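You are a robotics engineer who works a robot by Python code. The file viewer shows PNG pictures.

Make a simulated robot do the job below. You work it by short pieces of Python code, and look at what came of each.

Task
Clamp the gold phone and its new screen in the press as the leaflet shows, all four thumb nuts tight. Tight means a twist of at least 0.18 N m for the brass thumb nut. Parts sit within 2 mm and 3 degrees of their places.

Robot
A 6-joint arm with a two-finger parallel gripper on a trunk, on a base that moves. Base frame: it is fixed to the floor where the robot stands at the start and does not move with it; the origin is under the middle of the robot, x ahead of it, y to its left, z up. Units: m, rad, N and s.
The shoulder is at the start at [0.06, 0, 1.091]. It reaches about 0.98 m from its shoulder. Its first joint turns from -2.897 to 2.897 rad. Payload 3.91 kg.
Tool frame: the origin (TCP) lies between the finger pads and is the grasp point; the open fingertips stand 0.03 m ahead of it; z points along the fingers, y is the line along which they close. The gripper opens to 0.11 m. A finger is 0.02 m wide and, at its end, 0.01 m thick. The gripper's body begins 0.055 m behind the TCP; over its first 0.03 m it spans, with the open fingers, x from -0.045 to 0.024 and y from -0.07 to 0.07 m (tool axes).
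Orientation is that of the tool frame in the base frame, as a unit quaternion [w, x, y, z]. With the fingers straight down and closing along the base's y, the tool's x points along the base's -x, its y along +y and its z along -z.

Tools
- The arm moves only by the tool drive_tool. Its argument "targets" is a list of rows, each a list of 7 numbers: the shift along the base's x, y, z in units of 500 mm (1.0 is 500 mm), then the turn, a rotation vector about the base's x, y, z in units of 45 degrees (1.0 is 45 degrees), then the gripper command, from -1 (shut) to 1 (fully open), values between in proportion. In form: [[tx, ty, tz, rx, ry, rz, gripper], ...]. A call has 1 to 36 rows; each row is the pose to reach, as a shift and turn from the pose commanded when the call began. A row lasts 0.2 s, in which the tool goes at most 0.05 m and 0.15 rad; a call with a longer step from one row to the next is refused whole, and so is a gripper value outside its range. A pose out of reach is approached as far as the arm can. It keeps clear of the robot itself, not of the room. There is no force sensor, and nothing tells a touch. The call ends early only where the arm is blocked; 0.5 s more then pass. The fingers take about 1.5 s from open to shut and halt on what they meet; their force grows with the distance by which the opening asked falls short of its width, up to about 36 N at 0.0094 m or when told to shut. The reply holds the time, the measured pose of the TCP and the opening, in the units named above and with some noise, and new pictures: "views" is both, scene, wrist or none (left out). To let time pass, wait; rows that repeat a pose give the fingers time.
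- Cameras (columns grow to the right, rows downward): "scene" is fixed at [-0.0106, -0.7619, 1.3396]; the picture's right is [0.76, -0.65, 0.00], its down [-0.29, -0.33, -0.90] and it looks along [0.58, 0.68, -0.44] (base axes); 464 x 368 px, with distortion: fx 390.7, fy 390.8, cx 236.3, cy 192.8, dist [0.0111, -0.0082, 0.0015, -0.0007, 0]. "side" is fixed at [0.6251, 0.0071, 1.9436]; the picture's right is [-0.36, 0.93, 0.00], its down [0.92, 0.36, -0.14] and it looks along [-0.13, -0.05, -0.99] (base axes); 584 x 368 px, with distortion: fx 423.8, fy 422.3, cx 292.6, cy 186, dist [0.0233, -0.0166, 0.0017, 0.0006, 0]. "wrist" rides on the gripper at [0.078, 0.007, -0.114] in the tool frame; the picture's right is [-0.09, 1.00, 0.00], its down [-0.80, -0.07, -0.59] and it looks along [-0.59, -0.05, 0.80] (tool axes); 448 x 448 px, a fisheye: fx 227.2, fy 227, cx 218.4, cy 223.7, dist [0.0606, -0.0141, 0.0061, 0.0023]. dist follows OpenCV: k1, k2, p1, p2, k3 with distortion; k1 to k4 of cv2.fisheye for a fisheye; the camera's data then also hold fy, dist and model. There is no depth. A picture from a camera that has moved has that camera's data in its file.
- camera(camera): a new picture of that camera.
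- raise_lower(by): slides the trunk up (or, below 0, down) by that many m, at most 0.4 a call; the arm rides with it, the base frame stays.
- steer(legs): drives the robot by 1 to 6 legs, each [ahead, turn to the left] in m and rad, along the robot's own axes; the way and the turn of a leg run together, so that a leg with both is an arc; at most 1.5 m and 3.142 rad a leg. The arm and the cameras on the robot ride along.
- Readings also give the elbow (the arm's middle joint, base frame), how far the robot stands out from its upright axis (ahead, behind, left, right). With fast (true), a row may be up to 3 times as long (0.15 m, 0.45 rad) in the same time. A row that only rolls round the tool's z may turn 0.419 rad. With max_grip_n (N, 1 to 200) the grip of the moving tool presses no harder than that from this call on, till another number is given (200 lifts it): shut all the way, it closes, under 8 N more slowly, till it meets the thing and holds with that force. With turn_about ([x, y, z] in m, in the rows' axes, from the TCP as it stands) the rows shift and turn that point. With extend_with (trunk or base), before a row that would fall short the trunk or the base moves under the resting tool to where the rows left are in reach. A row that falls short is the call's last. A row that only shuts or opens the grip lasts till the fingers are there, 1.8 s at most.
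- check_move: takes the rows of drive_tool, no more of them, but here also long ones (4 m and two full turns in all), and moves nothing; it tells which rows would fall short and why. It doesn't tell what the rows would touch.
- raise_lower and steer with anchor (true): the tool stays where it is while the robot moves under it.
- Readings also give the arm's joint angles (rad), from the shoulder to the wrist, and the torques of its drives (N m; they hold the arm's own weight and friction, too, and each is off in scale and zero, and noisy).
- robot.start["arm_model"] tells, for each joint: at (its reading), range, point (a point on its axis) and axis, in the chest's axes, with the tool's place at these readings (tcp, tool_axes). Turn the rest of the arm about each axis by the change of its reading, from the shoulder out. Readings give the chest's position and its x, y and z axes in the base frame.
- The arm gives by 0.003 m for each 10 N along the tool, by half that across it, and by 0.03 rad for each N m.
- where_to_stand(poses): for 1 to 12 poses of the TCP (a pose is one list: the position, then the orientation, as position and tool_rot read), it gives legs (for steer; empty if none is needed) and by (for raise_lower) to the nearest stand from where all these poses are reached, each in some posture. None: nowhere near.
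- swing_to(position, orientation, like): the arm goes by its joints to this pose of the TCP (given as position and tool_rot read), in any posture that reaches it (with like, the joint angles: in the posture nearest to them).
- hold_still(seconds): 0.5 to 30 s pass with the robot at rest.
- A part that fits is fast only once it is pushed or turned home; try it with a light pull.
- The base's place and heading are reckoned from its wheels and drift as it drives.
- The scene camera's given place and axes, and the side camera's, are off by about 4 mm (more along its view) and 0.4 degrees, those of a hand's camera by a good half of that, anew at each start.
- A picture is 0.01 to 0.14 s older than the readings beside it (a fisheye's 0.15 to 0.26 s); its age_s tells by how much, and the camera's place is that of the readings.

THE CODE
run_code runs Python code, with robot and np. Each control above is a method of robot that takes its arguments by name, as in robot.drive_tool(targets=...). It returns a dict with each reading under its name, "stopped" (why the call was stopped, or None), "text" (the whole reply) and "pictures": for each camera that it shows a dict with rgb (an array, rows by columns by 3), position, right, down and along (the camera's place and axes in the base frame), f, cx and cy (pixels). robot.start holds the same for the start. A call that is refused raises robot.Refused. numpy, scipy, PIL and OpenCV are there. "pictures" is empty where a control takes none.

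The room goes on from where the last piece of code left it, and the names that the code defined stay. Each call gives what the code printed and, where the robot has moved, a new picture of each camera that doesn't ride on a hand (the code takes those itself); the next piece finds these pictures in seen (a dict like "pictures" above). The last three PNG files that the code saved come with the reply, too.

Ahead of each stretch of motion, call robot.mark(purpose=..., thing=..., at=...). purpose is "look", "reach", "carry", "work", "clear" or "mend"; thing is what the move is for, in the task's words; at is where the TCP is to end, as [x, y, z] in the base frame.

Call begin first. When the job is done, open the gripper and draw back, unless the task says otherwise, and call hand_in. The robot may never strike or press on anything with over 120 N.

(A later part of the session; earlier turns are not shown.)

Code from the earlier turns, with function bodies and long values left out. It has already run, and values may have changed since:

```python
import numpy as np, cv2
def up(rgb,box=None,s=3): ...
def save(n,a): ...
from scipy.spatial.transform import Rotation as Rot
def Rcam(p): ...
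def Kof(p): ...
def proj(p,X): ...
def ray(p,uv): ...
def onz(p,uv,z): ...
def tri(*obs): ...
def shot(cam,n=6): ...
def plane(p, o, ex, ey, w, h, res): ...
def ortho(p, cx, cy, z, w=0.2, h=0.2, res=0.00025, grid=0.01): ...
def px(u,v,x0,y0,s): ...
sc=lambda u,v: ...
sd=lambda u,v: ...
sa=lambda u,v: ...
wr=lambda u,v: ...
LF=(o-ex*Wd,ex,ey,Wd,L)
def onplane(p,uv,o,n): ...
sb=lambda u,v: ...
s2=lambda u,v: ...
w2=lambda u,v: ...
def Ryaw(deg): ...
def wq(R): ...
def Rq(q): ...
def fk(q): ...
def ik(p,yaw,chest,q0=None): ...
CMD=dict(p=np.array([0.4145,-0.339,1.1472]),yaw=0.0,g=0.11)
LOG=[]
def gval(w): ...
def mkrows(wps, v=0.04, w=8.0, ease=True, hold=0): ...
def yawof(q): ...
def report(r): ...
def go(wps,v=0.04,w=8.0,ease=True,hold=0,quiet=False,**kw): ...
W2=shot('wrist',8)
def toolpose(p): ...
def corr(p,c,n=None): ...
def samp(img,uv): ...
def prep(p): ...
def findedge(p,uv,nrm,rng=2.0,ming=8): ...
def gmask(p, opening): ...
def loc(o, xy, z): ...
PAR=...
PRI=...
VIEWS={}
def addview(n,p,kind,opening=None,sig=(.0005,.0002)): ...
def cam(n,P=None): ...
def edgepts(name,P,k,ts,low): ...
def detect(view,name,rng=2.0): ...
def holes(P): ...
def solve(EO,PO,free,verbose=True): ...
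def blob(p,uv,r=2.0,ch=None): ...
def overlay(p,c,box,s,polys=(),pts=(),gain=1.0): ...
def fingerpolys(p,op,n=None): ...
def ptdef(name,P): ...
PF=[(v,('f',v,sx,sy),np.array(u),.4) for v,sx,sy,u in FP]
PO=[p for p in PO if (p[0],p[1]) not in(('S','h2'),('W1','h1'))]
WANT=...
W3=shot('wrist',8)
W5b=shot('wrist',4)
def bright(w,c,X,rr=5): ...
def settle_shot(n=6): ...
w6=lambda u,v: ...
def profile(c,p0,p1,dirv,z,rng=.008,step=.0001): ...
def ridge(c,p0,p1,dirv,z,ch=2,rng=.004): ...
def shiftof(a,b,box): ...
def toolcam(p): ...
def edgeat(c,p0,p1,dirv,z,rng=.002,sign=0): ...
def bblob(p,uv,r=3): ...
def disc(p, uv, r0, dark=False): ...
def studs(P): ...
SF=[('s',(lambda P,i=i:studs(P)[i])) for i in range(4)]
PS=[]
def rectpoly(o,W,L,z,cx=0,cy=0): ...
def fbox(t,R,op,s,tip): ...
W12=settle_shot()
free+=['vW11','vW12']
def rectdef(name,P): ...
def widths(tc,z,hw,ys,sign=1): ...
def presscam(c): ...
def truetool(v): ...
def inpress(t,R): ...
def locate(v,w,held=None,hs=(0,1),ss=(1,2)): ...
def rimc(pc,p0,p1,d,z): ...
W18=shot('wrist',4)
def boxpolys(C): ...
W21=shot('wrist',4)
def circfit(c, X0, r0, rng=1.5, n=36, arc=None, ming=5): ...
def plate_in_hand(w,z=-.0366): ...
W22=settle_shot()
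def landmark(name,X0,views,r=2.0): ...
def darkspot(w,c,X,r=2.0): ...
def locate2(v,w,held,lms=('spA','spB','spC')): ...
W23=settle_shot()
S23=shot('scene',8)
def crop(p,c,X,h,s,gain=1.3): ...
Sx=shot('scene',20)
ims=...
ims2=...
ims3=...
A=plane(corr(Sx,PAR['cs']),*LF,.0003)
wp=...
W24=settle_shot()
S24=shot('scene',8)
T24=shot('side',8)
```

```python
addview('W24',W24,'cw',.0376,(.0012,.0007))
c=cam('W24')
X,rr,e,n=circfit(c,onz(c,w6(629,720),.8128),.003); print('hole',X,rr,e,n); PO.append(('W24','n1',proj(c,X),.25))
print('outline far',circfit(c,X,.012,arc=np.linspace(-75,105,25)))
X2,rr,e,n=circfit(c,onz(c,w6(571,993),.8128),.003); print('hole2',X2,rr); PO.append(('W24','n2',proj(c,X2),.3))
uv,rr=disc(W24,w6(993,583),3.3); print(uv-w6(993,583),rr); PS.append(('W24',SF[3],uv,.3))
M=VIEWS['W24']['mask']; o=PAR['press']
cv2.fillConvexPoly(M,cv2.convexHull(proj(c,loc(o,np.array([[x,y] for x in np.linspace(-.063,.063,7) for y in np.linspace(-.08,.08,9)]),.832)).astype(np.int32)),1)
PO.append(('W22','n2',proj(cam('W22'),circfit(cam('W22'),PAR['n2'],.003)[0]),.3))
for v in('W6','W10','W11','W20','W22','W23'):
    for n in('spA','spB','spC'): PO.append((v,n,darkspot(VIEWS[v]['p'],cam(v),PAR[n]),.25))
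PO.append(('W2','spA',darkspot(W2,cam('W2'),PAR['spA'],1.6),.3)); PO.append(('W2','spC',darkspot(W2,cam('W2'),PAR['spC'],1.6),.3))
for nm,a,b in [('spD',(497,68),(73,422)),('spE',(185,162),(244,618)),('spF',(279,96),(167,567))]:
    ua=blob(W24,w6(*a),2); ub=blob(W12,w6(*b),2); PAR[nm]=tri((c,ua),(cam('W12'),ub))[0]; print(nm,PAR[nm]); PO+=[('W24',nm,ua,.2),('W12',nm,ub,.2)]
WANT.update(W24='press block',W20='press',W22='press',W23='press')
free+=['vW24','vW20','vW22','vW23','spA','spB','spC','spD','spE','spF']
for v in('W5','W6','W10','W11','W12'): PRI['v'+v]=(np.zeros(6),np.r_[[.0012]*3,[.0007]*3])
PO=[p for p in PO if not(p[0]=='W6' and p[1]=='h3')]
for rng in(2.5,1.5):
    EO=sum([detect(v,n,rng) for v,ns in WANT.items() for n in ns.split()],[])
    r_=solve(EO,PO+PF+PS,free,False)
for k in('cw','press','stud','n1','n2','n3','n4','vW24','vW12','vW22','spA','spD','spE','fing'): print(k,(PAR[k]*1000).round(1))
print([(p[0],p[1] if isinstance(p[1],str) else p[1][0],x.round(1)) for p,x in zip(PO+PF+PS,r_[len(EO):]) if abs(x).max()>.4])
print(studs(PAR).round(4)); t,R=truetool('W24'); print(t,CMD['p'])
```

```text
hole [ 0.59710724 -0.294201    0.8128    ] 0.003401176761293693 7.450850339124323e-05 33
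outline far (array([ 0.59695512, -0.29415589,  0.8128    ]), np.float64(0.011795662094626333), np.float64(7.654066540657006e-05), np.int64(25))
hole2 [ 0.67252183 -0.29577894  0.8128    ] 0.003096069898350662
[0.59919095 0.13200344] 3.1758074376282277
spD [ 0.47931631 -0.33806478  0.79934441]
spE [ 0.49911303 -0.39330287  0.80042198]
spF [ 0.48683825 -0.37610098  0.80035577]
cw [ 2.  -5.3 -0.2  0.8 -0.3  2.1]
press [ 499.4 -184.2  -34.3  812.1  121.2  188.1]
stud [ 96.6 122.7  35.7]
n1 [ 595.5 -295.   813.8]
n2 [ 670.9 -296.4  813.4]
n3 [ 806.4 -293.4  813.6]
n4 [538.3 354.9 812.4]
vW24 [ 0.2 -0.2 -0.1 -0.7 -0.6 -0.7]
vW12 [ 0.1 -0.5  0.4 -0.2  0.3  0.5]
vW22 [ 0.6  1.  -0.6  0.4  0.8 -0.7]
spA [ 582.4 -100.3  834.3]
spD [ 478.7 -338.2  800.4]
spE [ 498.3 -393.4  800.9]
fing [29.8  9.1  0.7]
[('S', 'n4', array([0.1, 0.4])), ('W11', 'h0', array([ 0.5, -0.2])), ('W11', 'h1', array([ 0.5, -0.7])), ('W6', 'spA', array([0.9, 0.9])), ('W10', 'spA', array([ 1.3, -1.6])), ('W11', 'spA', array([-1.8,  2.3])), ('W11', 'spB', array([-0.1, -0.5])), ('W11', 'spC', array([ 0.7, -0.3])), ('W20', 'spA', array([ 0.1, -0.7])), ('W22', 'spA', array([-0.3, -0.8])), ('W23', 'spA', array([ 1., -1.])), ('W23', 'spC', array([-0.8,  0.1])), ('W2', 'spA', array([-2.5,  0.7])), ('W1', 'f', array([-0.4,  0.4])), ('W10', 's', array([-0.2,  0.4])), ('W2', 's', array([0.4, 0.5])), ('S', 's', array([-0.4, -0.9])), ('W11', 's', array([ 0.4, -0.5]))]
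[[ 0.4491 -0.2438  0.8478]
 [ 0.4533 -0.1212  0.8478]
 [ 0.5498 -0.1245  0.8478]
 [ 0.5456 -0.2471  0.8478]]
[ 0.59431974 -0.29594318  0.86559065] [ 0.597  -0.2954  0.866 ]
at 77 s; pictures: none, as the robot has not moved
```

```python
PO=[p for p in PO if not(p[0]=='W2' and p[1]=='spA')]; PAR['spA']=np.array([.5972,-.1002,.7997])
PRI['spA']=(PAR['spA'].copy(),np.array([.01,.01,.001]))
for rng in(2,1.5):
    EO=sum([detect(v,n,rng) for v,ns in WANT.items() for n in ns.split()],[])
    r_=solve(EO,PO+PF+PS,free,False)
for k in('cw','press','stud','n1','n2','n3','n4','vW24','vW12','vW22','spA','spD','spE','fing'): print(k,(PAR[k]*1000).round(1))
print([(p[0],p[1] if isinstance(p[1],str) else p[1][0],x.round(1)) for p,x in zip(PO+PF+PS,r_[len(EO):]) if abs(x).max()>.4])
print(studs(PAR).round(4)); t,R=truetool('W24'); print(t,CMD['p'])
print('nut - tool',(PAR['n1']-t)*1000)
```

```text
cw [ 2.1 -2.5  1.9  1.4 -2.   6.7]
press [ 499.4 -185.3  -33.8  806.6  121.6  188.4]
stud [ 96.6 122.9  35.5]
n1 [ 595.7 -296.2  808. ]
n2 [ 671.2 -297.7  807.5]
n3 [ 807.  -294.7  807.2]
n4 [538.3 353.6 808.6]
vW24 [ 0.9 -0.9 -0.2 -1.8 -1.9 -1.3]
vW12 [0.2 0.3 0.6 0.5 0.2 0. ]
vW22 [-0.8  0.7 -0.7  0.9  0.7 -0.6]
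spA [ 591.7 -100.7  808.7]
spD [ 478.9 -339.5  795.2]
spE [ 498.4 -394.9  795.6]
fing [31.8  8.9 -0.2]
[('W10', 'h1', array([-0.4,  0.3])), ('W11', 'h0', array([ 1.1, -0. ])), ('W11', 'h1', array([ 1.5, -1. ])), ('W6', 'spA', array([ 1. , -0.1])), ('W10', 'spA', array([ 1.3, -1.1])), ('W11', 'spA', array([-3.8,  2.7])), ('W11', 'spB', array([-0.1, -0.7])), ('W11', 'spC', array([ 0.9, -0.3])), ('W20', 'spA', array([ 0.5, -0.7])), ('W22', 'spA', array([ 0.4, -0.7])), ('W23', 'spA', array([ 1.1, -0.8])), ('W23', 'spC', array([-0.6,  0.1])), ('W2', 'spC', array([0.5, 0.1])), ('W1', 'f', array([0. , 0.4])), ('W1', 'f', array([0.3, 0.6])), ('W1', 'f', array([-0.2,  0.7])), ('W6', 's', array([-0.4,  0.1])), ('W2', 's', array([-0.3,  0.5])), ('W2', 's', array([0. , 0.5])), ('S', 's', array([-0.3,  0.5])), ('S', 's', array([-0.3, -0.8])), ('W11', 's', array([ 1. , -0.4]))]
[[ 0.449  -0.245   0.8421]
 [ 0.4532 -0.1222  0.8421]
 [ 0.5497 -0.1255  0.8421]
 [ 0.5456 -0.2483  0.8421]]
[ 0.59314934 -0.29736444  0.86491322] [ 0.597  -0.2954  0.866 ]
nut - tool [  2.59710268   1.13693693 -56.89061154]
at 77 s; pictures: none, as the robot has not moved
```

```python
PA=[p for p in PO if p[1]=='spA']; PO=[p for p in PO if p[1]!='spA']; free=[k for k in free if k!='spA']
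r_=solve(EO,PO+PF+PS,free,False)
for rng in(2,1.5):
    EO=sum([detect(v,n,rng) for v,ns in WANT.items() for n in ns.split()],[])
    r_=solve(EO,PO+PF+PS,free,False)
for k in('cw','press','stud','n1','n2','n3','n4','vW24','vW12','vW22','spB','spC','spD','spE','fing'): print(k,(PAR[k]*1000).round(1))
print([(p[0],p[1] if isinstance(p[1],str) else p[1][0],x.round(1)) for p,x in zip(PO+PF+PS,r_[len(EO):]) if abs(x).max()>.4])
print(studs(PAR).round(4)); t,R=truetool('W24'); print(t,CMD['p'])
print('nut - tool',(PAR['n1']-t)*1000)
for p in PA: print(p[0],p[2].round(1),onz(cam(p[0]),p[2],.80).round(4))
import copy; GOOD=copy.deepcopy(PAR)
```

```text
cw [ 1.8 -5.1 -0.1  0.9 -0.2  2.2]
press [ 499.5 -184.2  -33.8  812.2  121.1  187.8]
stud [ 96.5 123.1  35.8]
n1 [ 595.5 -295.   813.8]
n2 [ 670.8 -296.5  813.4]
n3 [ 806.4 -293.3  813.6]
n4 [538.3 354.8 812.5]
vW24 [ 0.2 -0.3 -0.1 -0.7 -0.6 -0.7]
vW12 [ 0.2 -0.4  0.3 -0.1  0.4  0.6]
vW22 [-0.4  0.5  0.2  0.7  0.3 -0.5]
spB [424.3 -65.8 800.7]
spC [ 704.9 -244.   800.3]
spD [ 478.8 -338.1  800.3]
spE [ 498.3 -393.4  800.8]
fing [29.8  9.1  0.6]
[('S', 'n4', array([0.1, 0.4])), ('W1', 'f', array([-0.4,  0.4])), ('W2', 's', array([0.1, 0.4])), ('S', 's', array([-0.4, -1. ]))]
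[[ 0.4492 -0.244   0.848 ]
 [ 0.4534 -0.121   0.848 ]
 [ 0.5498 -0.1243  0.848 ]
 [ 0.5456 -0.2473  0.848 ]]
[ 0.59431339 -0.29596192  0.8655925 ] [ 0.597  -0.2954  0.866 ]
nut - tool [  1.16412672   0.96788502 -51.81842804]
W6 [326.2  74.8] [ 0.5974 -0.1001  0.8   ]
W10 [328.3  61.6] [ 0.5973 -0.1001  0.8   ]
W11 [353.2  56.8] [ 0.604 -0.096  0.8  ]
W20 [319.6  62.5] [ 0.5972 -0.1001  0.8   ]
W22 [317.   61.7] [ 0.597 -0.1    0.8  ]
W23 [329.4  62.4] [ 0.5972 -0.1     0.8   ]
at 77 s; pictures: none, as the robot has not moved
```

```python
def nut_in_hand(w,z=-.0222,verbose=True):
    tc=toolcam(w); prep(tc)
    u=blob(w,proj(tc,[0,0,z]),4.5,0)
    X,rr,e,n=circfit(tc,onz(tc,u,z),.003)
    O,ro,eo,no=circfit(tc,X,.0118,arc=np.r_[np.linspace(-150,-30,25)])
    if verbose: print('nut hole',(X*1000).round(2),'r',round(rr*1000,2),round(e*1000,2),n,'| far outline',(O*1000).round(2),round(ro*1000,2),no)
    return X
robot.mark(purpose='reach',thing='brass thumb nut',at=[0.5955,-0.295,0.836])
r=go([([0.5979,-0.2945,0.85],None,None),([0.5979,-0.2945,0.8362],None,0.032)],v=[.012,.008])
r=go([(None,None,0.0)],max_grip_n=15)
W25=shot('wrist',4); print(toolpose(W25)[0])
X=nut_in_hand(W25)
save('a.png',up(W25['rgb'],(160,150,280,260),8))
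```

```text
t 78.6 stopped None pos [0.5972, -0.2957, 0.8364] cmd [ 0.5979 -0.2945  0.8362] rpy [ 0.24  0.08 14.7 ] cmdyaw 15.0 open 0.0315
  q [0.567, 0.826, 0.0, 1.752, 0.003, 0.565, -0.831] tau [-0.5, -17.18, -0.01, -4.13, -0.01, -0.19, -0.12] chest [0.0741, 0.0008, 1.0914]
t 79.4 stopped None pos [0.5969, -0.2954, 0.8362] cmd [ 0.5979 -0.2945  0.8362] rpy [ 0.14  0.21 14.71] cmdyaw 15.0 open 0.0247
  q [0.567, 0.826, 0.0, 1.754, 0.003, 0.564, -0.829] tau [-0.6, -17.43, 0.01, -3.86, 0.0, -0.24, -0.12] chest [0.0741, 0.0008, 1.0913]
[ 0.59667957 -0.2940846   0.83610499]
nut hole [ -0.24  -0.27 -22.2 ] r 3.4 0.09 36 | far outline [ -0.04   0.16 -22.2 ] 11.9 25
at 79 s; pictures: scene, side, a.png
```

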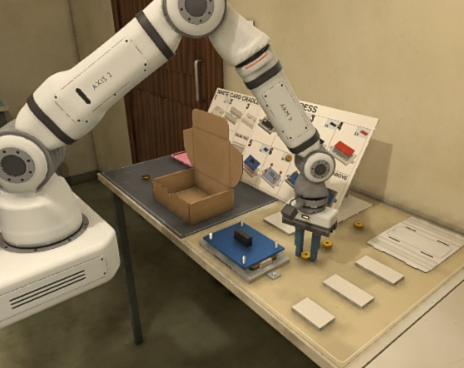

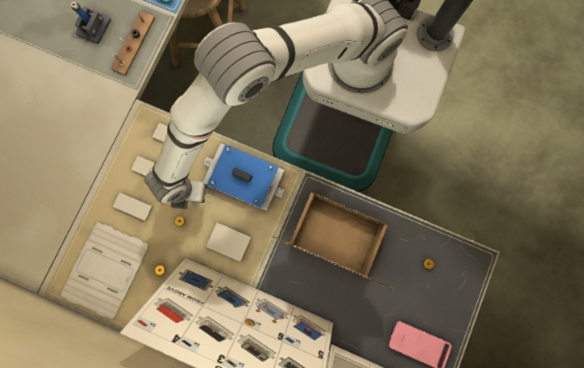

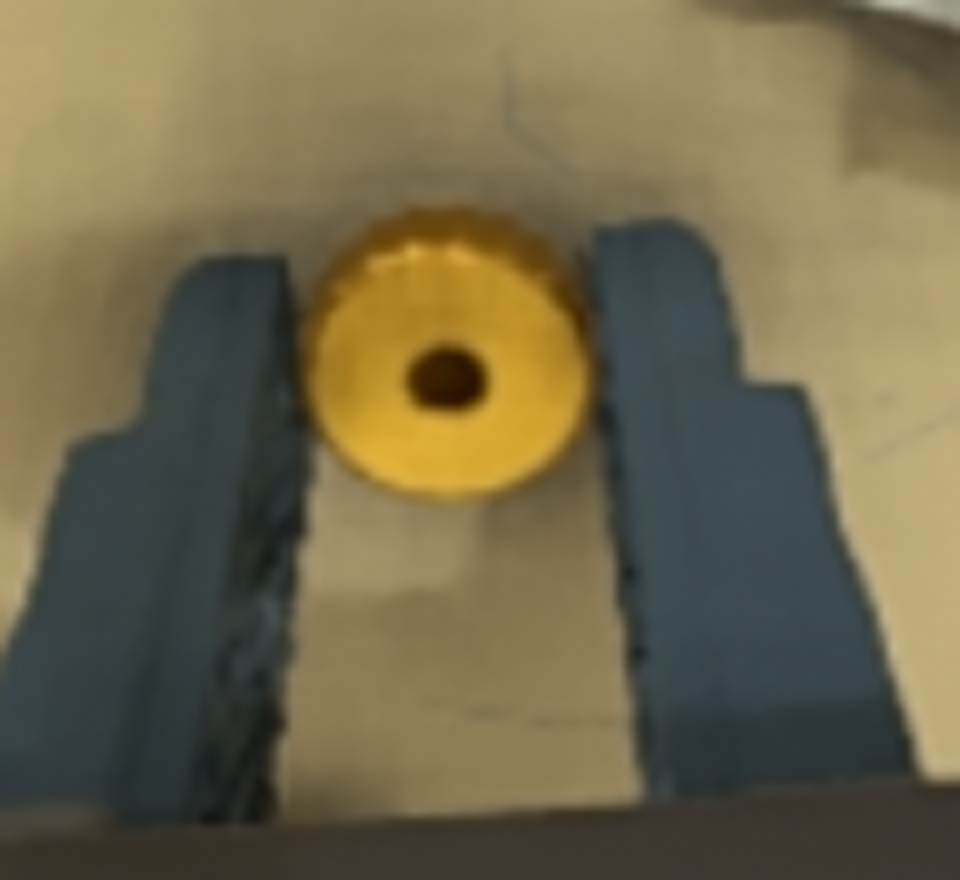

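```python
_rd2=rectdef
def rectdef(name,P):
    if name=='top': o=P[name]; return o,o[3],o[4],o[5],.006,'sil',.004
    return _rd2(name,P)
addview('T24',T24,'ct'); addview('S24',S24,'cs')
PAR['top']=np.array([.4997,-.1836,-.034,.8325,.120,.155])
def maskstuds(v,nuts=()):
    c=cam(v); M=VIEWS[v]['mask']
    for i,X in enumerate(studs(PAR)):
        rr=.0145 if i in nuts else .0045; a=np.linspace(0,6.28,16)
        Q=np.array([X+[rr*np.cos(b),rr*np.sin(b),z] for b in a for z in(-.016,.002 if i not in nuts else .004)])
        cv2.fillConvexPoly(M,cv2.convexHull(proj(c,Q).round().astype(np.int32)),1)
    Q=np.array([loc(PAR['press'],[a_,b_],z) for a_ in(-.011,.011) for b_ in(-.028,.028) for z in(.832,.858)])
    cv2.fillConvexPoly(M,cv2.convexHull(proj(c,Q).round().astype(np.int32)),1)
addview('W24t',W24,'cw',.0376); PAR['vW24t']=PAR['vW24'].copy(); addview('W23t',W23,'cw',.0174); PAR['vW23t']=PAR['vW23'].copy()
for v in('W24t','W23t','S24','T24'): maskstuds(v)
for rng in(2.5,1.5):
    E=sum([detect(v,'top',rng) for v in('W24t','W23t','T24')],[]); r_=solve(E,[],['top'],rng==1.5)
print([(e[0],e[2],len(x),np.median(x).round(2)) for e,x in zip(E,r_)])
S3_=studs(PAR)[3]
robot.mark(purpose='carry',thing='brass thumb nut',at=[*S3_[:2].round(4),0.884])
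tx,ty=S3_[0]+.0016,S3_[1]+.0002
wp=[([0.5975,-0.294,0.862],30,None),([0.585,-0.283,0.895],70,None),([0.556,-0.255,0.903],112,None),([tx,ty,0.897],132,None),([tx,ty,0.8895],137,None)]
r=go(wp,[.015,.02,.02,.012,.006])
W26=settle_shot(); S26=shot('scene',8)
X=nut_in_hand(W26)
save('a.png',up(W26['rgb'],(0,0,448,270),3)); save('b.png',up(S26['rgb'],(190,170,340,290),8))
```

```text
top [ 499.7 -184.   -34.3  832.3  119.8  156.8] +- [0.1 0.1 1.3 0.1 0.2 0.1]
[('W24t', 0, 38, np.float64(-0.19)), ('W24t', 2, 8, np.float64(-0.03)), ('W24t', 3, 18, np.float64(0.09)), ('W23t', 0, 32, np.float64(0.05)), ('W23t', 1, 29, np.float64(-0.06)), ('W23t', 2, 27, np.float64(0.05)), ('T24', 0, 38, np.float64(0.7)), ('T24', 1, 37, np.float64(0.03)), ('T24', 2, 28, np.float64(-0.08)), ('T24', 3, 28, np.float64(-0.5))]
t 83.3 stopped None pos [0.5475, -0.2477, 0.8893] cmd [ 0.5472 -0.2471  0.8895] rpy [  0.19  -0.17 137.04] cmdyaw 137.0 open 0.0247
  q [0.539, 0.616, 0.0, 1.997, -0.005, 0.531, -2.927] tau [-0.57, -15.03, 0.0, -3.97, -0.03, -0.28, -0.1] chest [0.0741, 0.0008, 1.0914]
tool [ 0.5444 -0.2474  0.891 ] rpy [ 0.    0.35 -0.15] read [0.5474, -0.2477, 0.8895] open 0.0247 tau [-0.45, -15.19, 0.08, -3.94, 0.02, -0.16, -0.12]
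nut hole [ -0.19   0.06 -22.2 ] r 3.31 0.08 36 | far outline [  0.07   1.39 -22.2 ] 12.98 25
at 84 s; pictures: scene, side, a.png, b.png
```

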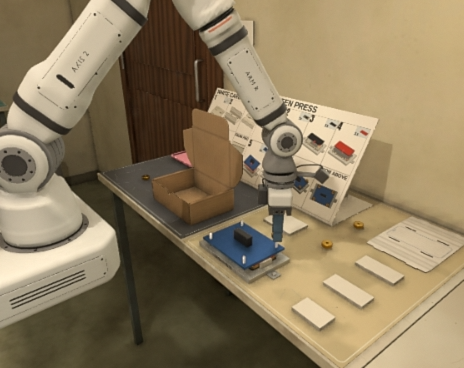

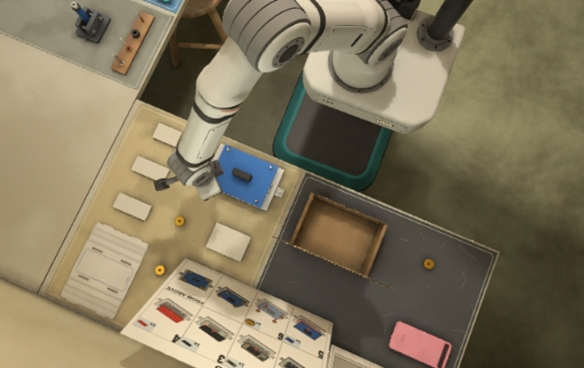

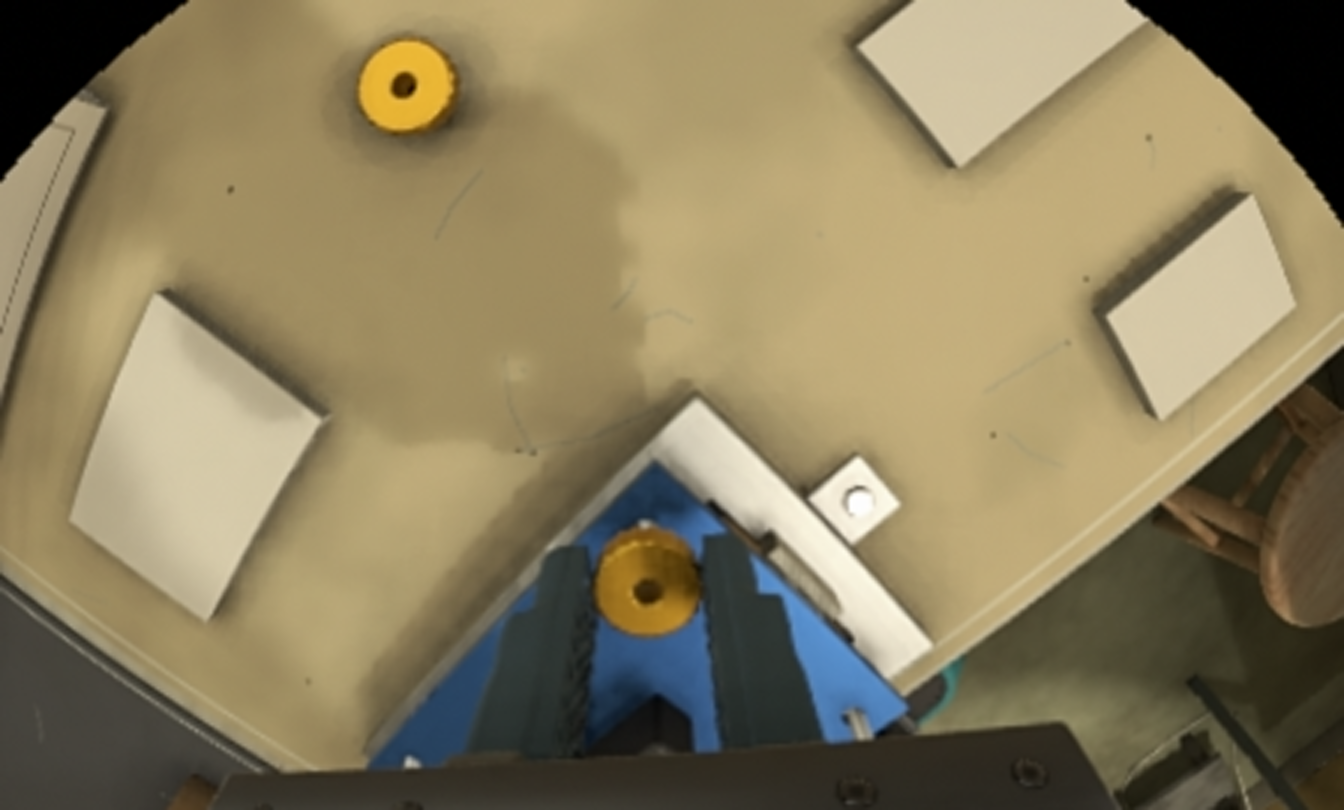

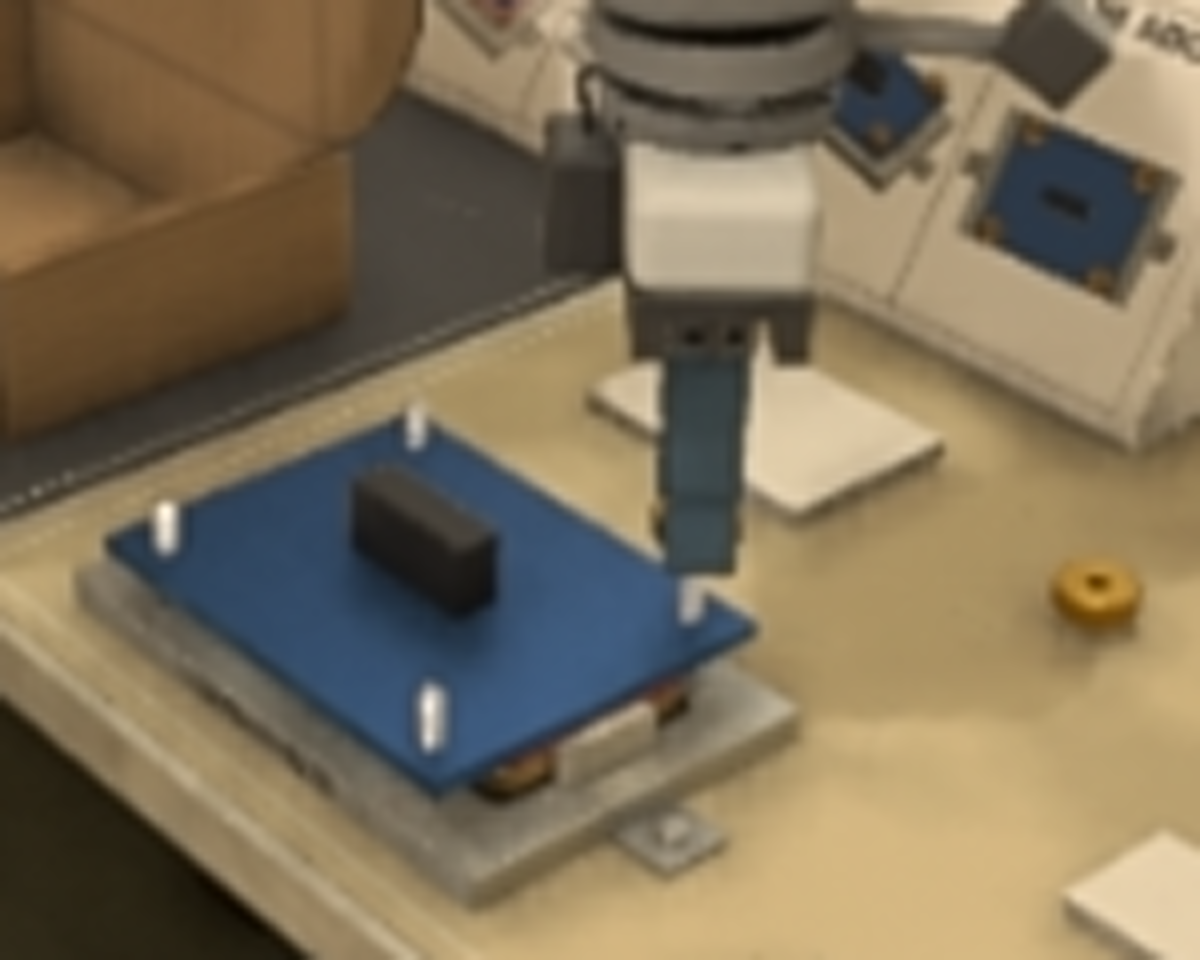

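```python
GONE={'n1'}; NUTS=[]
def visible(v,X):
    c=cam(v); u=proj(c,X); M=VIEWS[v]['mask']
    if not(6<u[0]<442 and 6<u[1]<442) or np.hypot(u[0]-218,u[1]-224)>262 or M[int(u[1]),int(u[0])]: return False
    for z,hx,hy in((.8325,.066,.084),(.812,.066,.1)):
        if X[2]<z:
            Y=c['position']+(X-c['position'])*(z-c['position'][2])/(X[2]-c['position'][2]); q=presscam(dict(c,position=Y))['position']
            if abs(q[0])<hx and abs(q[1])<hy: return False
    return True
def hidden_by_top(c,X):
    Y=c['position']+(X-c['position'])*((.8325-c['position'][2])/(X[:,2]-c['position'][2]))[:,None]
    o=PAR['press']; q=(Y[:,:2]-o[:2])@np.array([[np.cos(o[2]),-np.sin(o[2])],[np.sin(o[2]),np.cos(o[2])]])
    return (abs(q[:,0])<.0635)&(abs(q[:,1])<.082)
def obsfor(v,rng):
    w=VIEWS[v]['p']; c=cam(v); E=detect(v,'top',rng)
    for e in detect(v,'press',rng):
        k=~hidden_by_top(c,edgepts('press',PAR,e[2],e[3],False))
        if k.sum()>=2: E.append((e[0],e[1],e[2],e[3][k],e[4],e[5][k],e[6][k]))
    E+=detect(v,'block',rng)
    P=[]
    for n in('spA','spB','spC','spD','spE','spF'):
        if visible(v,PAR[n]):
            u=darkspot(w,c,PAR[n])
            if np.linalg.norm(u-proj(c,PAR[n]))<rng+.5: P.append((v,n,u,.25))
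    for n in('n2','n3'):
        if n not in GONE and visible(v,PAR[n]):
            try:
                u=proj(c,circfit(c,onz(c,blob(w,proj(c,PAR[n]),4.5,0),PAR[n][2]),.0033)[0])
                if np.linalg.norm(u-proj(c,PAR[n]))<rng+.5: P.append((v,n,u,.3))
            except Exception as ex: pass
    return E,P
PAR['spA']=np.array([.5972,-.1001,.8003])
def locate3(v,w,verbose=True):
    addview(v,w,'cw',w['opening'],(.002,.001)); maskstuds(v,NUTS); t,R=toolpose(w); a=np.linspace(0,6.28,16)
    Q=np.array([[.016*np.cos(b),.016*np.sin(b),z] for b in a for z in(.02,.034)])@R.T+t
    cv2.fillConvexPoly(VIEWS[v]['mask'],cv2.convexHull(proj(cam(v),Q).round().astype(np.int32)),1)
    for rng in(3.5,2,1.4):
        E,P=obsfor(v,rng); r_=solve(E,P,['v'+v],False)
    if verbose: print(v,'corr',(PAR['v'+v]*1000).round(1),'res',[(e[1],e[2],len(x),float(np.median(x).round(2))) for e,x in zip(E,r_)],[(p[1],x.round(1).tolist()) for p,x in zip(P,r_[len(E):])])
    t,R=truetool(v); print('  true tool',t.round(4),'minus cmd',((t-CMD['p'])*1000).round(1),'tilt',(Rot.from_matrix(R)*Ryaw(CMD['yaw']).inv()).as_rotvec(degrees=True).round(2)); return t,R
t,R=locate3('W26',W26)
def nutpos(t,R,X,z=.0357): return t+R@np.array([X[1],X[0],z])
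N=nutpos(t,R,X); print('nut - stud',((N-S3_)*1000).round(2))
cS=corr(S26,PAR['cs'])
circ=lambda X,r:[X+[r*np.cos(b),r*np.sin(b),0] for b in np.linspace(0,6.283,25)]
save('a.png',np.hstack([overlay(S26,cS,(262,222,292,256),22,[circ(N+[0,0,.013],.0125),circ(S3_,.003),circ(S3_-[0,0,.015],.003)]+fbox(t,R,.0247,1,.032)+fbox(t,R,.0247,-1,.032)),
  overlay(W26,cam('W26'),(195,155,235,199),17,[circ(S3_,.003),circ(S3_-[0,0,.0155],.0038)])]))
```

```text
W26 corr [-0.7  2.1  0.9  1.7 -1.5 -1.2] res [('top', 0, 18, 0.01), ('top', 3, 11, -1.1), ('press', 1, 4, 0.33), ('block', 1, 16, -0.1), ('block', 3, 9, 0.12)] [('spA', [0.2, -0.3]), ('spC', [-0.2, -0.4]), ('spD', [-0.0, -0.0]), ('spE', [0.0, -0.0]), ('spF', [0.1, 0.1]), ('n2', [-0.1, 0.2])]
  true tool [ 0.5464 -0.2488  0.8898] minus cmd [-0.8 -1.7  0.3] tilt [ 0.04  0.23 -0.2 ]
nut - stud [ 0.85 -1.36  6.07]
at 84 s; pictures: a.png
```

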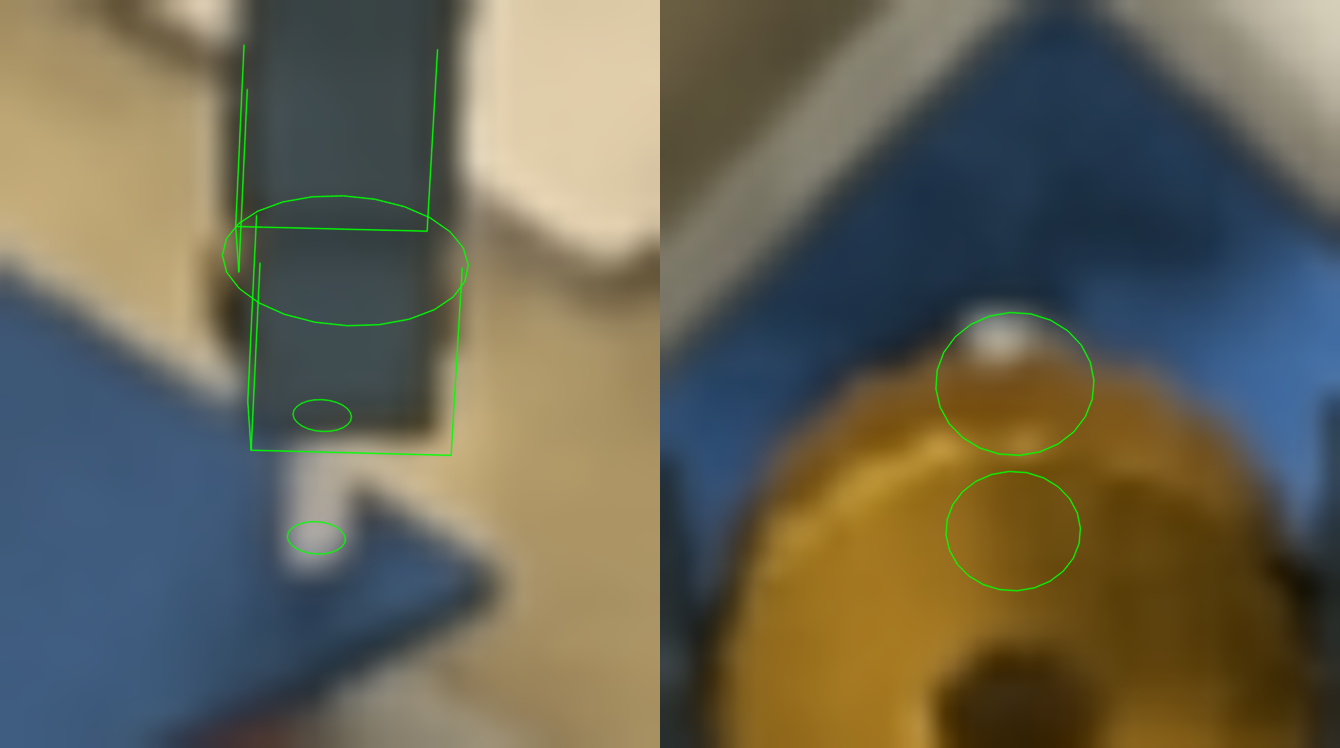

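```python
r=go([([tx-.0008,ty+.0012,0.886],None,None),([tx-.0008,ty+.0012,0.8805],None,None)],v=.002)
W27=settle_shot(); S27=shot('scene',8)
X=nut_in_hand(W27); t,R=locate3('W27',W27); N=nutpos(t,R,X); print('nut - stud',((N-S3_)*1000).round(2))
save('a.png',np.hstack([up(S27['rgb'],(262,222,292,256),20),up(W27['rgb'],(185,160,245,228),10)]))
```

```text
t 85.3 stopped None pos [0.5463, -0.2477, 0.8812] cmd [ 0.5464 -0.2459  0.8805] rpy [ 4.0000e-01 -9.0000e-02  1.3682e+02] cmdyaw 137.0 open 0.0246
  q [0.538, 0.632, 0.0, 2.002, -0.01, 0.51, -2.916] tau [-1.97, -14.63, 0.01, -3.59, 0.28, 0.04, -0.08] chest [0.074, 0.0006, 1.0914]
tool [ 0.5454 -0.246   0.882 ] rpy [-0.21  0.34 -0.17] read [0.5463, -0.2477, 0.8812] open 0.0246 tau [-1.54, -14.93, 0.08, -3.5, 0.41, -0.09, -0.11]
nut hole [ -0.06   0.09 -22.2 ] r 3.39 0.1 36 | far outline [ -0.22   0.51 -22.2 ] 12.05 24
W27 corr [-2.   1.   1.4 -0.  -1.7 -1. ] res [('top', 0, 15, 0.02), ('top', 3, 10, -1.04), ('press', 1, 4, 0.34), ('block', 1, 16, -0.06), ('block', 3, 9, 0.09)] [('spA', [0.1, -0.2]), ('spC', [-0.2, -0.5]), ('spD', [-0.0, 0.1]), ('spE', [-0.1, -0.1]), ('spF', [0.1, 0.1]), ('n2', [-0.1, 0.3])]
  true tool [ 0.5456 -0.2474  0.8811] minus cmd [-0.8 -1.5  0.6] tilt [-0.1   0.28 -0.25]
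nut - stud [-0.12 -0.2  -2.6 ]
at 86 s; pictures: scene, side, a.png
```

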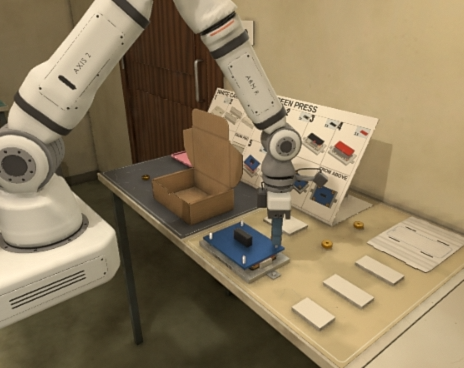

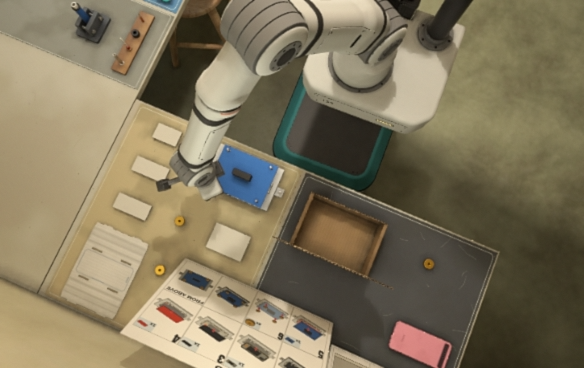

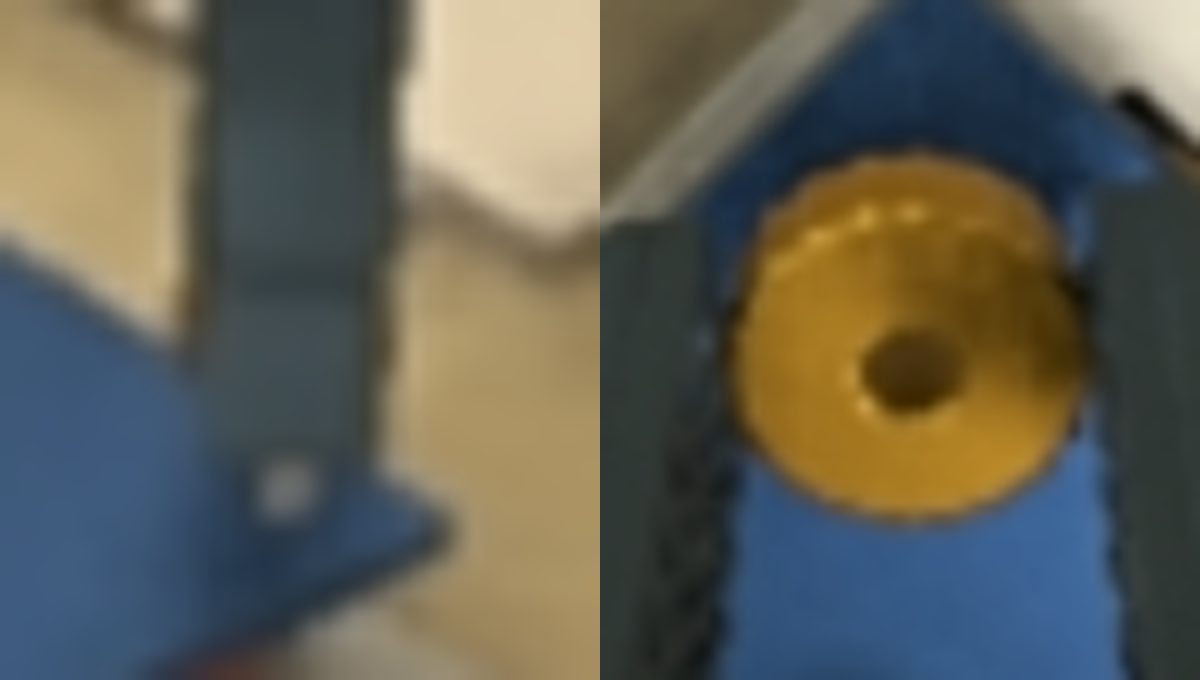

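```python
robot.mark(purpose='work',thing='brass thumb nut',at=[*S3_[:2].round(4),0.877])
r=go([([0.5464,-0.2466,0.8768],None,None)],v=.002)
W28=settle_shot(3)
X=nut_in_hand(W28); t,R=locate3('W28',W28,False); N=nutpos(t,R,X); print('nut - stud',((N-S3_)*1000).round(2))
```

```text
t 86.7 stopped None pos [0.5459, -0.2475, 0.8769] cmd [ 0.5464 -0.2466  0.8768] rpy [ 2.6000e-01 -2.0000e-02  1.3682e+02] cmdyaw 137.0 open 0.0246
  q [0.541, 0.641, 0.0, 2.002, -0.005, 0.503, -2.925] tau [-0.42, -14.95, 0.07, -3.81, 0.01, -0.24, -0.11] chest [0.0741, 0.0007, 1.0913]
tool [ 0.5439 -0.2458  0.8769] rpy [-0.07  0.22 -0.16] read [0.5459, -0.2474, 0.8769] open 0.0246 tau [-0.49, -15.36, 0.0, -3.78, 0.04, -0.19, -0.1]
nut hole [ -0.08   0.25 -22.2 ] r 3.47 0.08 34 | far outline [ -0.21   0.51 -22.2 ] 12.05 24
  true tool [ 0.545  -0.2483  0.8769] minus cmd [-1.4 -1.7  0.1] tilt [-0.01  0.18 -0.24]
nut - stud [-0.47 -1.14 -6.8 ]
at 87 s; pictures: scene, side
```

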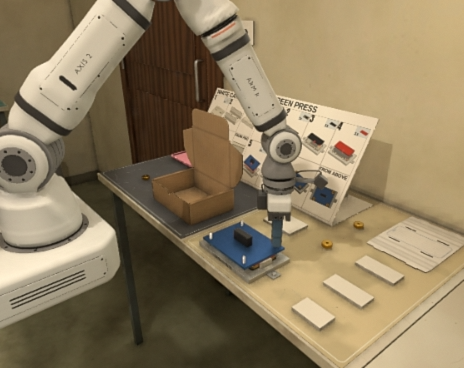

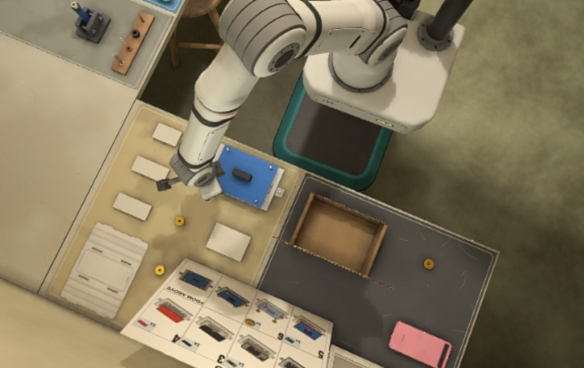

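```python
for z in(0.8725,0.869):
    r=go([([0.5466,-0.2463,z],None,None)],v=.002)
    if r['position'][2]-z>.0015: break
W29=settle_shot(3)
X=nut_in_hand(W29); t,R=locate3('W29',W29,False); N=nutpos(t,R,X); print('nut - stud',((N-S3_)*1000).round(2))
S29=shot('scene',8)
save('a.png',np.hstack([up(S29['rgb'],(262,222,292,256),20),up(W29['rgb'],(185,160,245,228),10)]))
```

```text
t 88.6 stopped None pos [0.5449, -0.2456, 0.8724] cmd [ 0.5466 -0.2463  0.8725] rpy [ 3.0000e-01 -1.3000e-01  1.3682e+02] cmdyaw 137.0 open 0.0246
  q [0.539, 0.651, 0.0, 2.002, -0.007, 0.492, -2.922] tau [-0.72, -15.75, 0.06, -3.92, 0.1, 0.0, -0.12] chest [0.0741, 0.0006, 1.0913]
t 89.3 stopped None pos [0.5449, -0.2456, 0.8724] cmd [ 0.5466 -0.2463  0.869 ] rpy [ 2.6000e-01 -2.0000e-02  1.3682e+02] cmdyaw 137.0 open 0.0248
  q [0.539, 0.653, 0.0, 2.0, -0.005, 0.492, -2.923] tau [-0.45, -12.7, -0.08, -3.33, 0.03, -0.39, -0.1] chest [0.0737, 0.001, 1.0915]
tool [ 0.5443 -0.246   0.8723] rpy [-0.03  0.28 -0.1 ] read [0.5449, -0.2457, 0.8724] open 0.0248 tau [-0.5, -13.3, -0.05, -3.23, 0.12, -0.36, -0.14]
nut hole [ -0.21   0.86 -22.2 ] r 1.97 0.08 36 | far outline [ -0.18   0.82 -22.2 ] 11.68 25
  true tool [ 0.5451 -0.2478  0.8719] minus cmd [-1.5 -1.5  2.9] tilt [ 0.05  0.22 -0.22]
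nut - stud [  0.12  -0.88 -11.81]
at 90 s; pictures: scene, side, a.png
```

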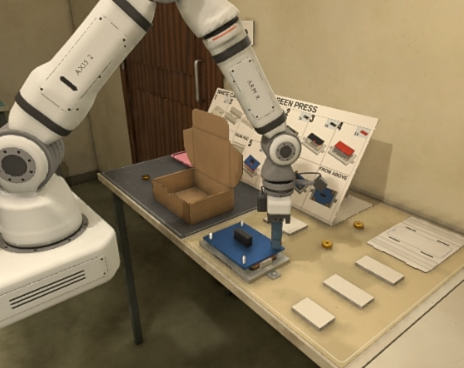

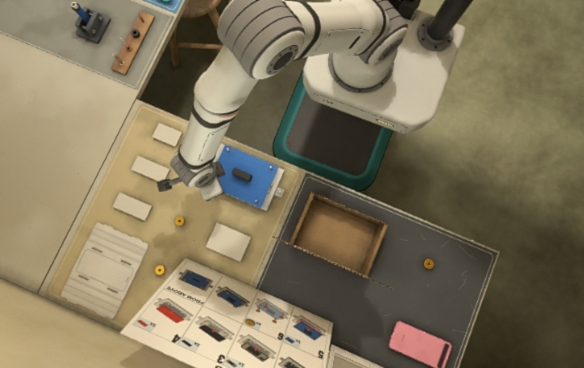

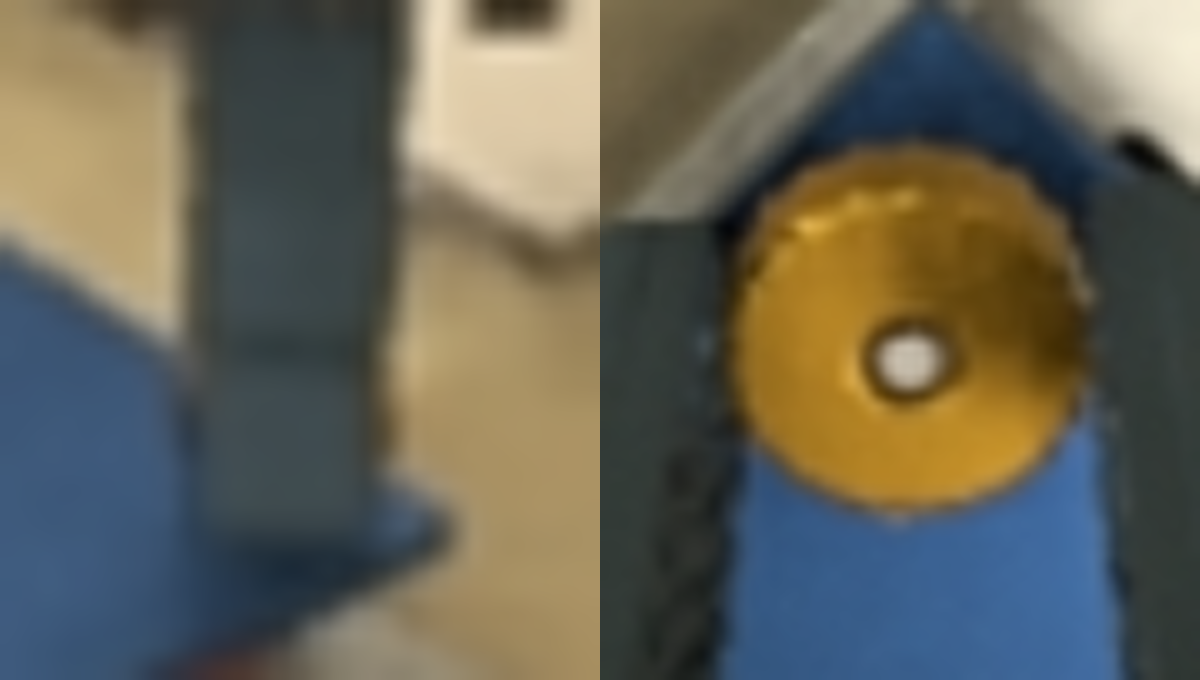

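```python
def roll(yaw,w=23.0,g=None,**kw):
    n=int(np.ceil(abs(yaw-CMD['yaw'])/w)); ys=np.linspace(0,yaw-CMD['yaw'],n+1)[1:]
    gg=CMD['g'] if g is None else g
    rows=[[0,0,0,0,0,float(y/45),gval(gg)] for y in ys]
    r=robot.drive_tool(targets=rows,**kw); CMD.update(yaw=float(yaw),g=gg); LOG.append((dict(CMD),r))
    print('t',r['clock'],'yaw',round(yaw,1),'pos',r['position'],'open',r['opening'],'q7',r['joint angles'][6],'lag',round(-np.degrees(r['joint angles'][0]+r['joint angles'][6]+r['joint angles'][4]*np.cos(r['joint angles'][5]))-yaw,2),'tau',r['joint torques'])
    if r['stopped']: print(r['text']); raise RuntimeError('stopped')
    return r
robot.mark(purpose='work',thing='brass thumb nut',at=[*S3_[:2].round(4),0.869])
r=roll(-20)
W30=shot('wrist',3)
save('a.png',np.hstack([up(W29['rgb'],(185,160,245,228),10),up(W30['rgb'],(185,160,245,228),10)]))
```

```text
t 91.7 yaw -20 pos [0.5463, -0.2475, 0.8713] open 0.0248 q7 -0.195 lag 0.07 tau [-0.98, -12.82, 0.11, -1.45, 0.28, 0.52, -0.09]
at 92 s; pictures: scene, side, a.png
```

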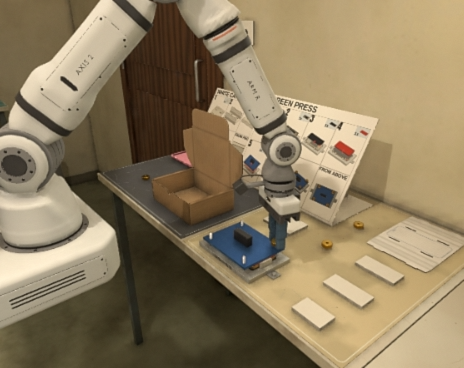

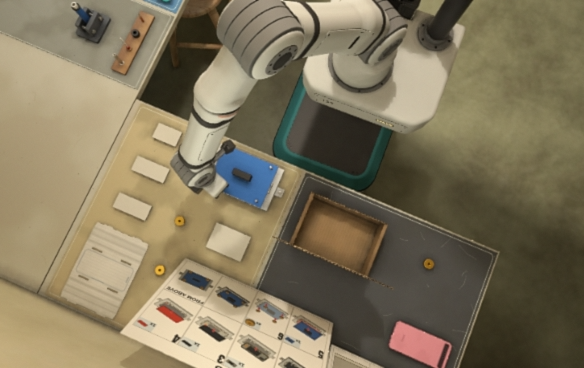

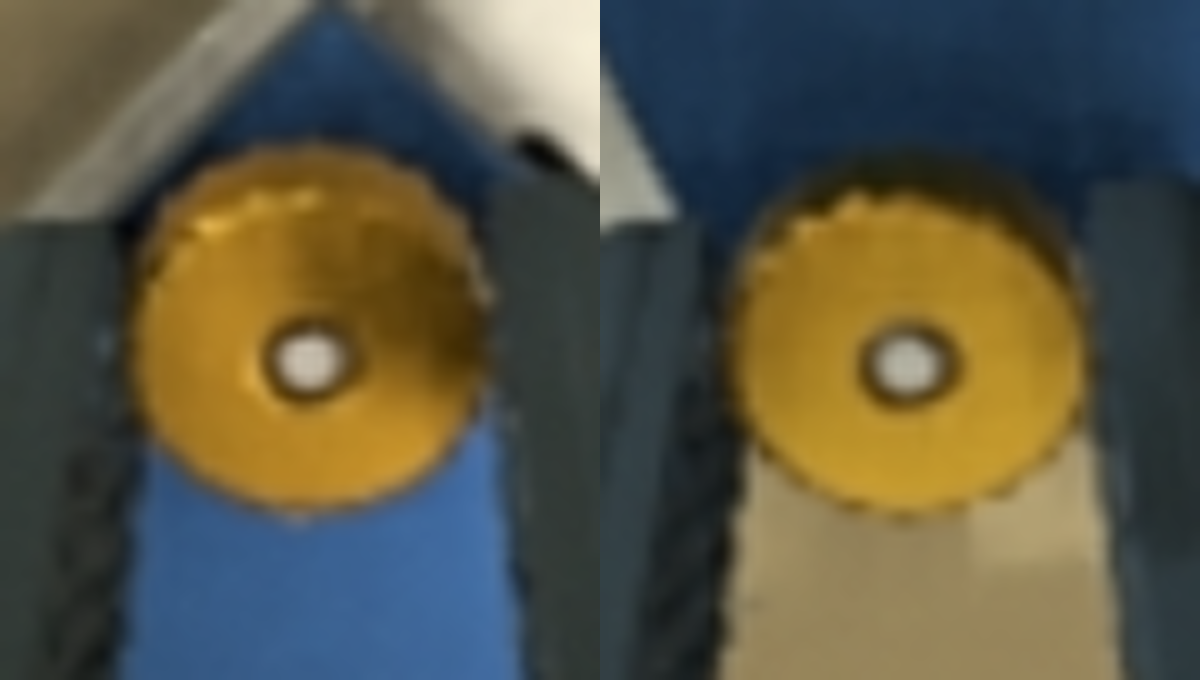

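```python
r=roll(-199)
W31=settle_shot(4); S31=shot('scene',8)
t,R=locate3('W31',W31)
def studtop_in_hand(w,z=-.0235):
    tc=toolcam(w); prep(tc); q=dict(rgb=255-w['rgb']); u=blob(q,proj(tc,[0,.0005,z]),3.2,2); X,rr,e,n=circfit(tc,onz(tc,u,z),.002,1.2); return X,rr
for w in(W29,W30,W31): print(studtop_in_hand(w))
save('a.png',np.hstack([up(S31['rgb'],(262,222,292,256),20),up(W31['rgb'],(185,160,245,228),10)]))
```

```text
t 93.6 yaw -199 pos [0.5451, -0.2479, 0.8703] open 0.0248 q7 2.937 lag 0.3 tau [-2.22, -13.72, 0.06, -2.76, 0.42, 0.05, -0.1]
tool [ 0.5433 -0.2452  0.8711] rpy [-0.26  0.18  0.25] read [0.5451, -0.2479, 0.8703] open 0.0248 tau [-2.06, -13.86, -0.07, -2.82, 0.49, 0.03, -0.14]
W31 corr [ 0.6  1.4  0.6  1.8 -2.  -0.2] res [('top', 0, 29, 0.12), ('top', 2, 2, 0.13), ('press', 3, 9, 0.05), ('block', 1, 16, -0.03), ('block', 3, 9, 0.19)] [('spA', [0.2, -0.5]), ('spD', [0.2, 0.0]), ('spE', [0.2, -0.1]), ('spF', [0.3, 0.1])]
  true tool [ 0.5453 -0.2473  0.8708] minus cmd [-1.3 -1.   1.8] tilt [-0.3   0.1   0.22]
(array([-0.00028589,  0.00012892, -0.0235    ]), np.float64(0.0019841516663929807))
(array([-0.00040797, -0.00013424, -0.0235    ]), np.float64(0.001995285799707719))
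(array([-0.00029185, -0.00078367, -0.0235    ]), np.float64(0.0019921627369680213))
at 94 s; pictures: scene, side, a.png
```

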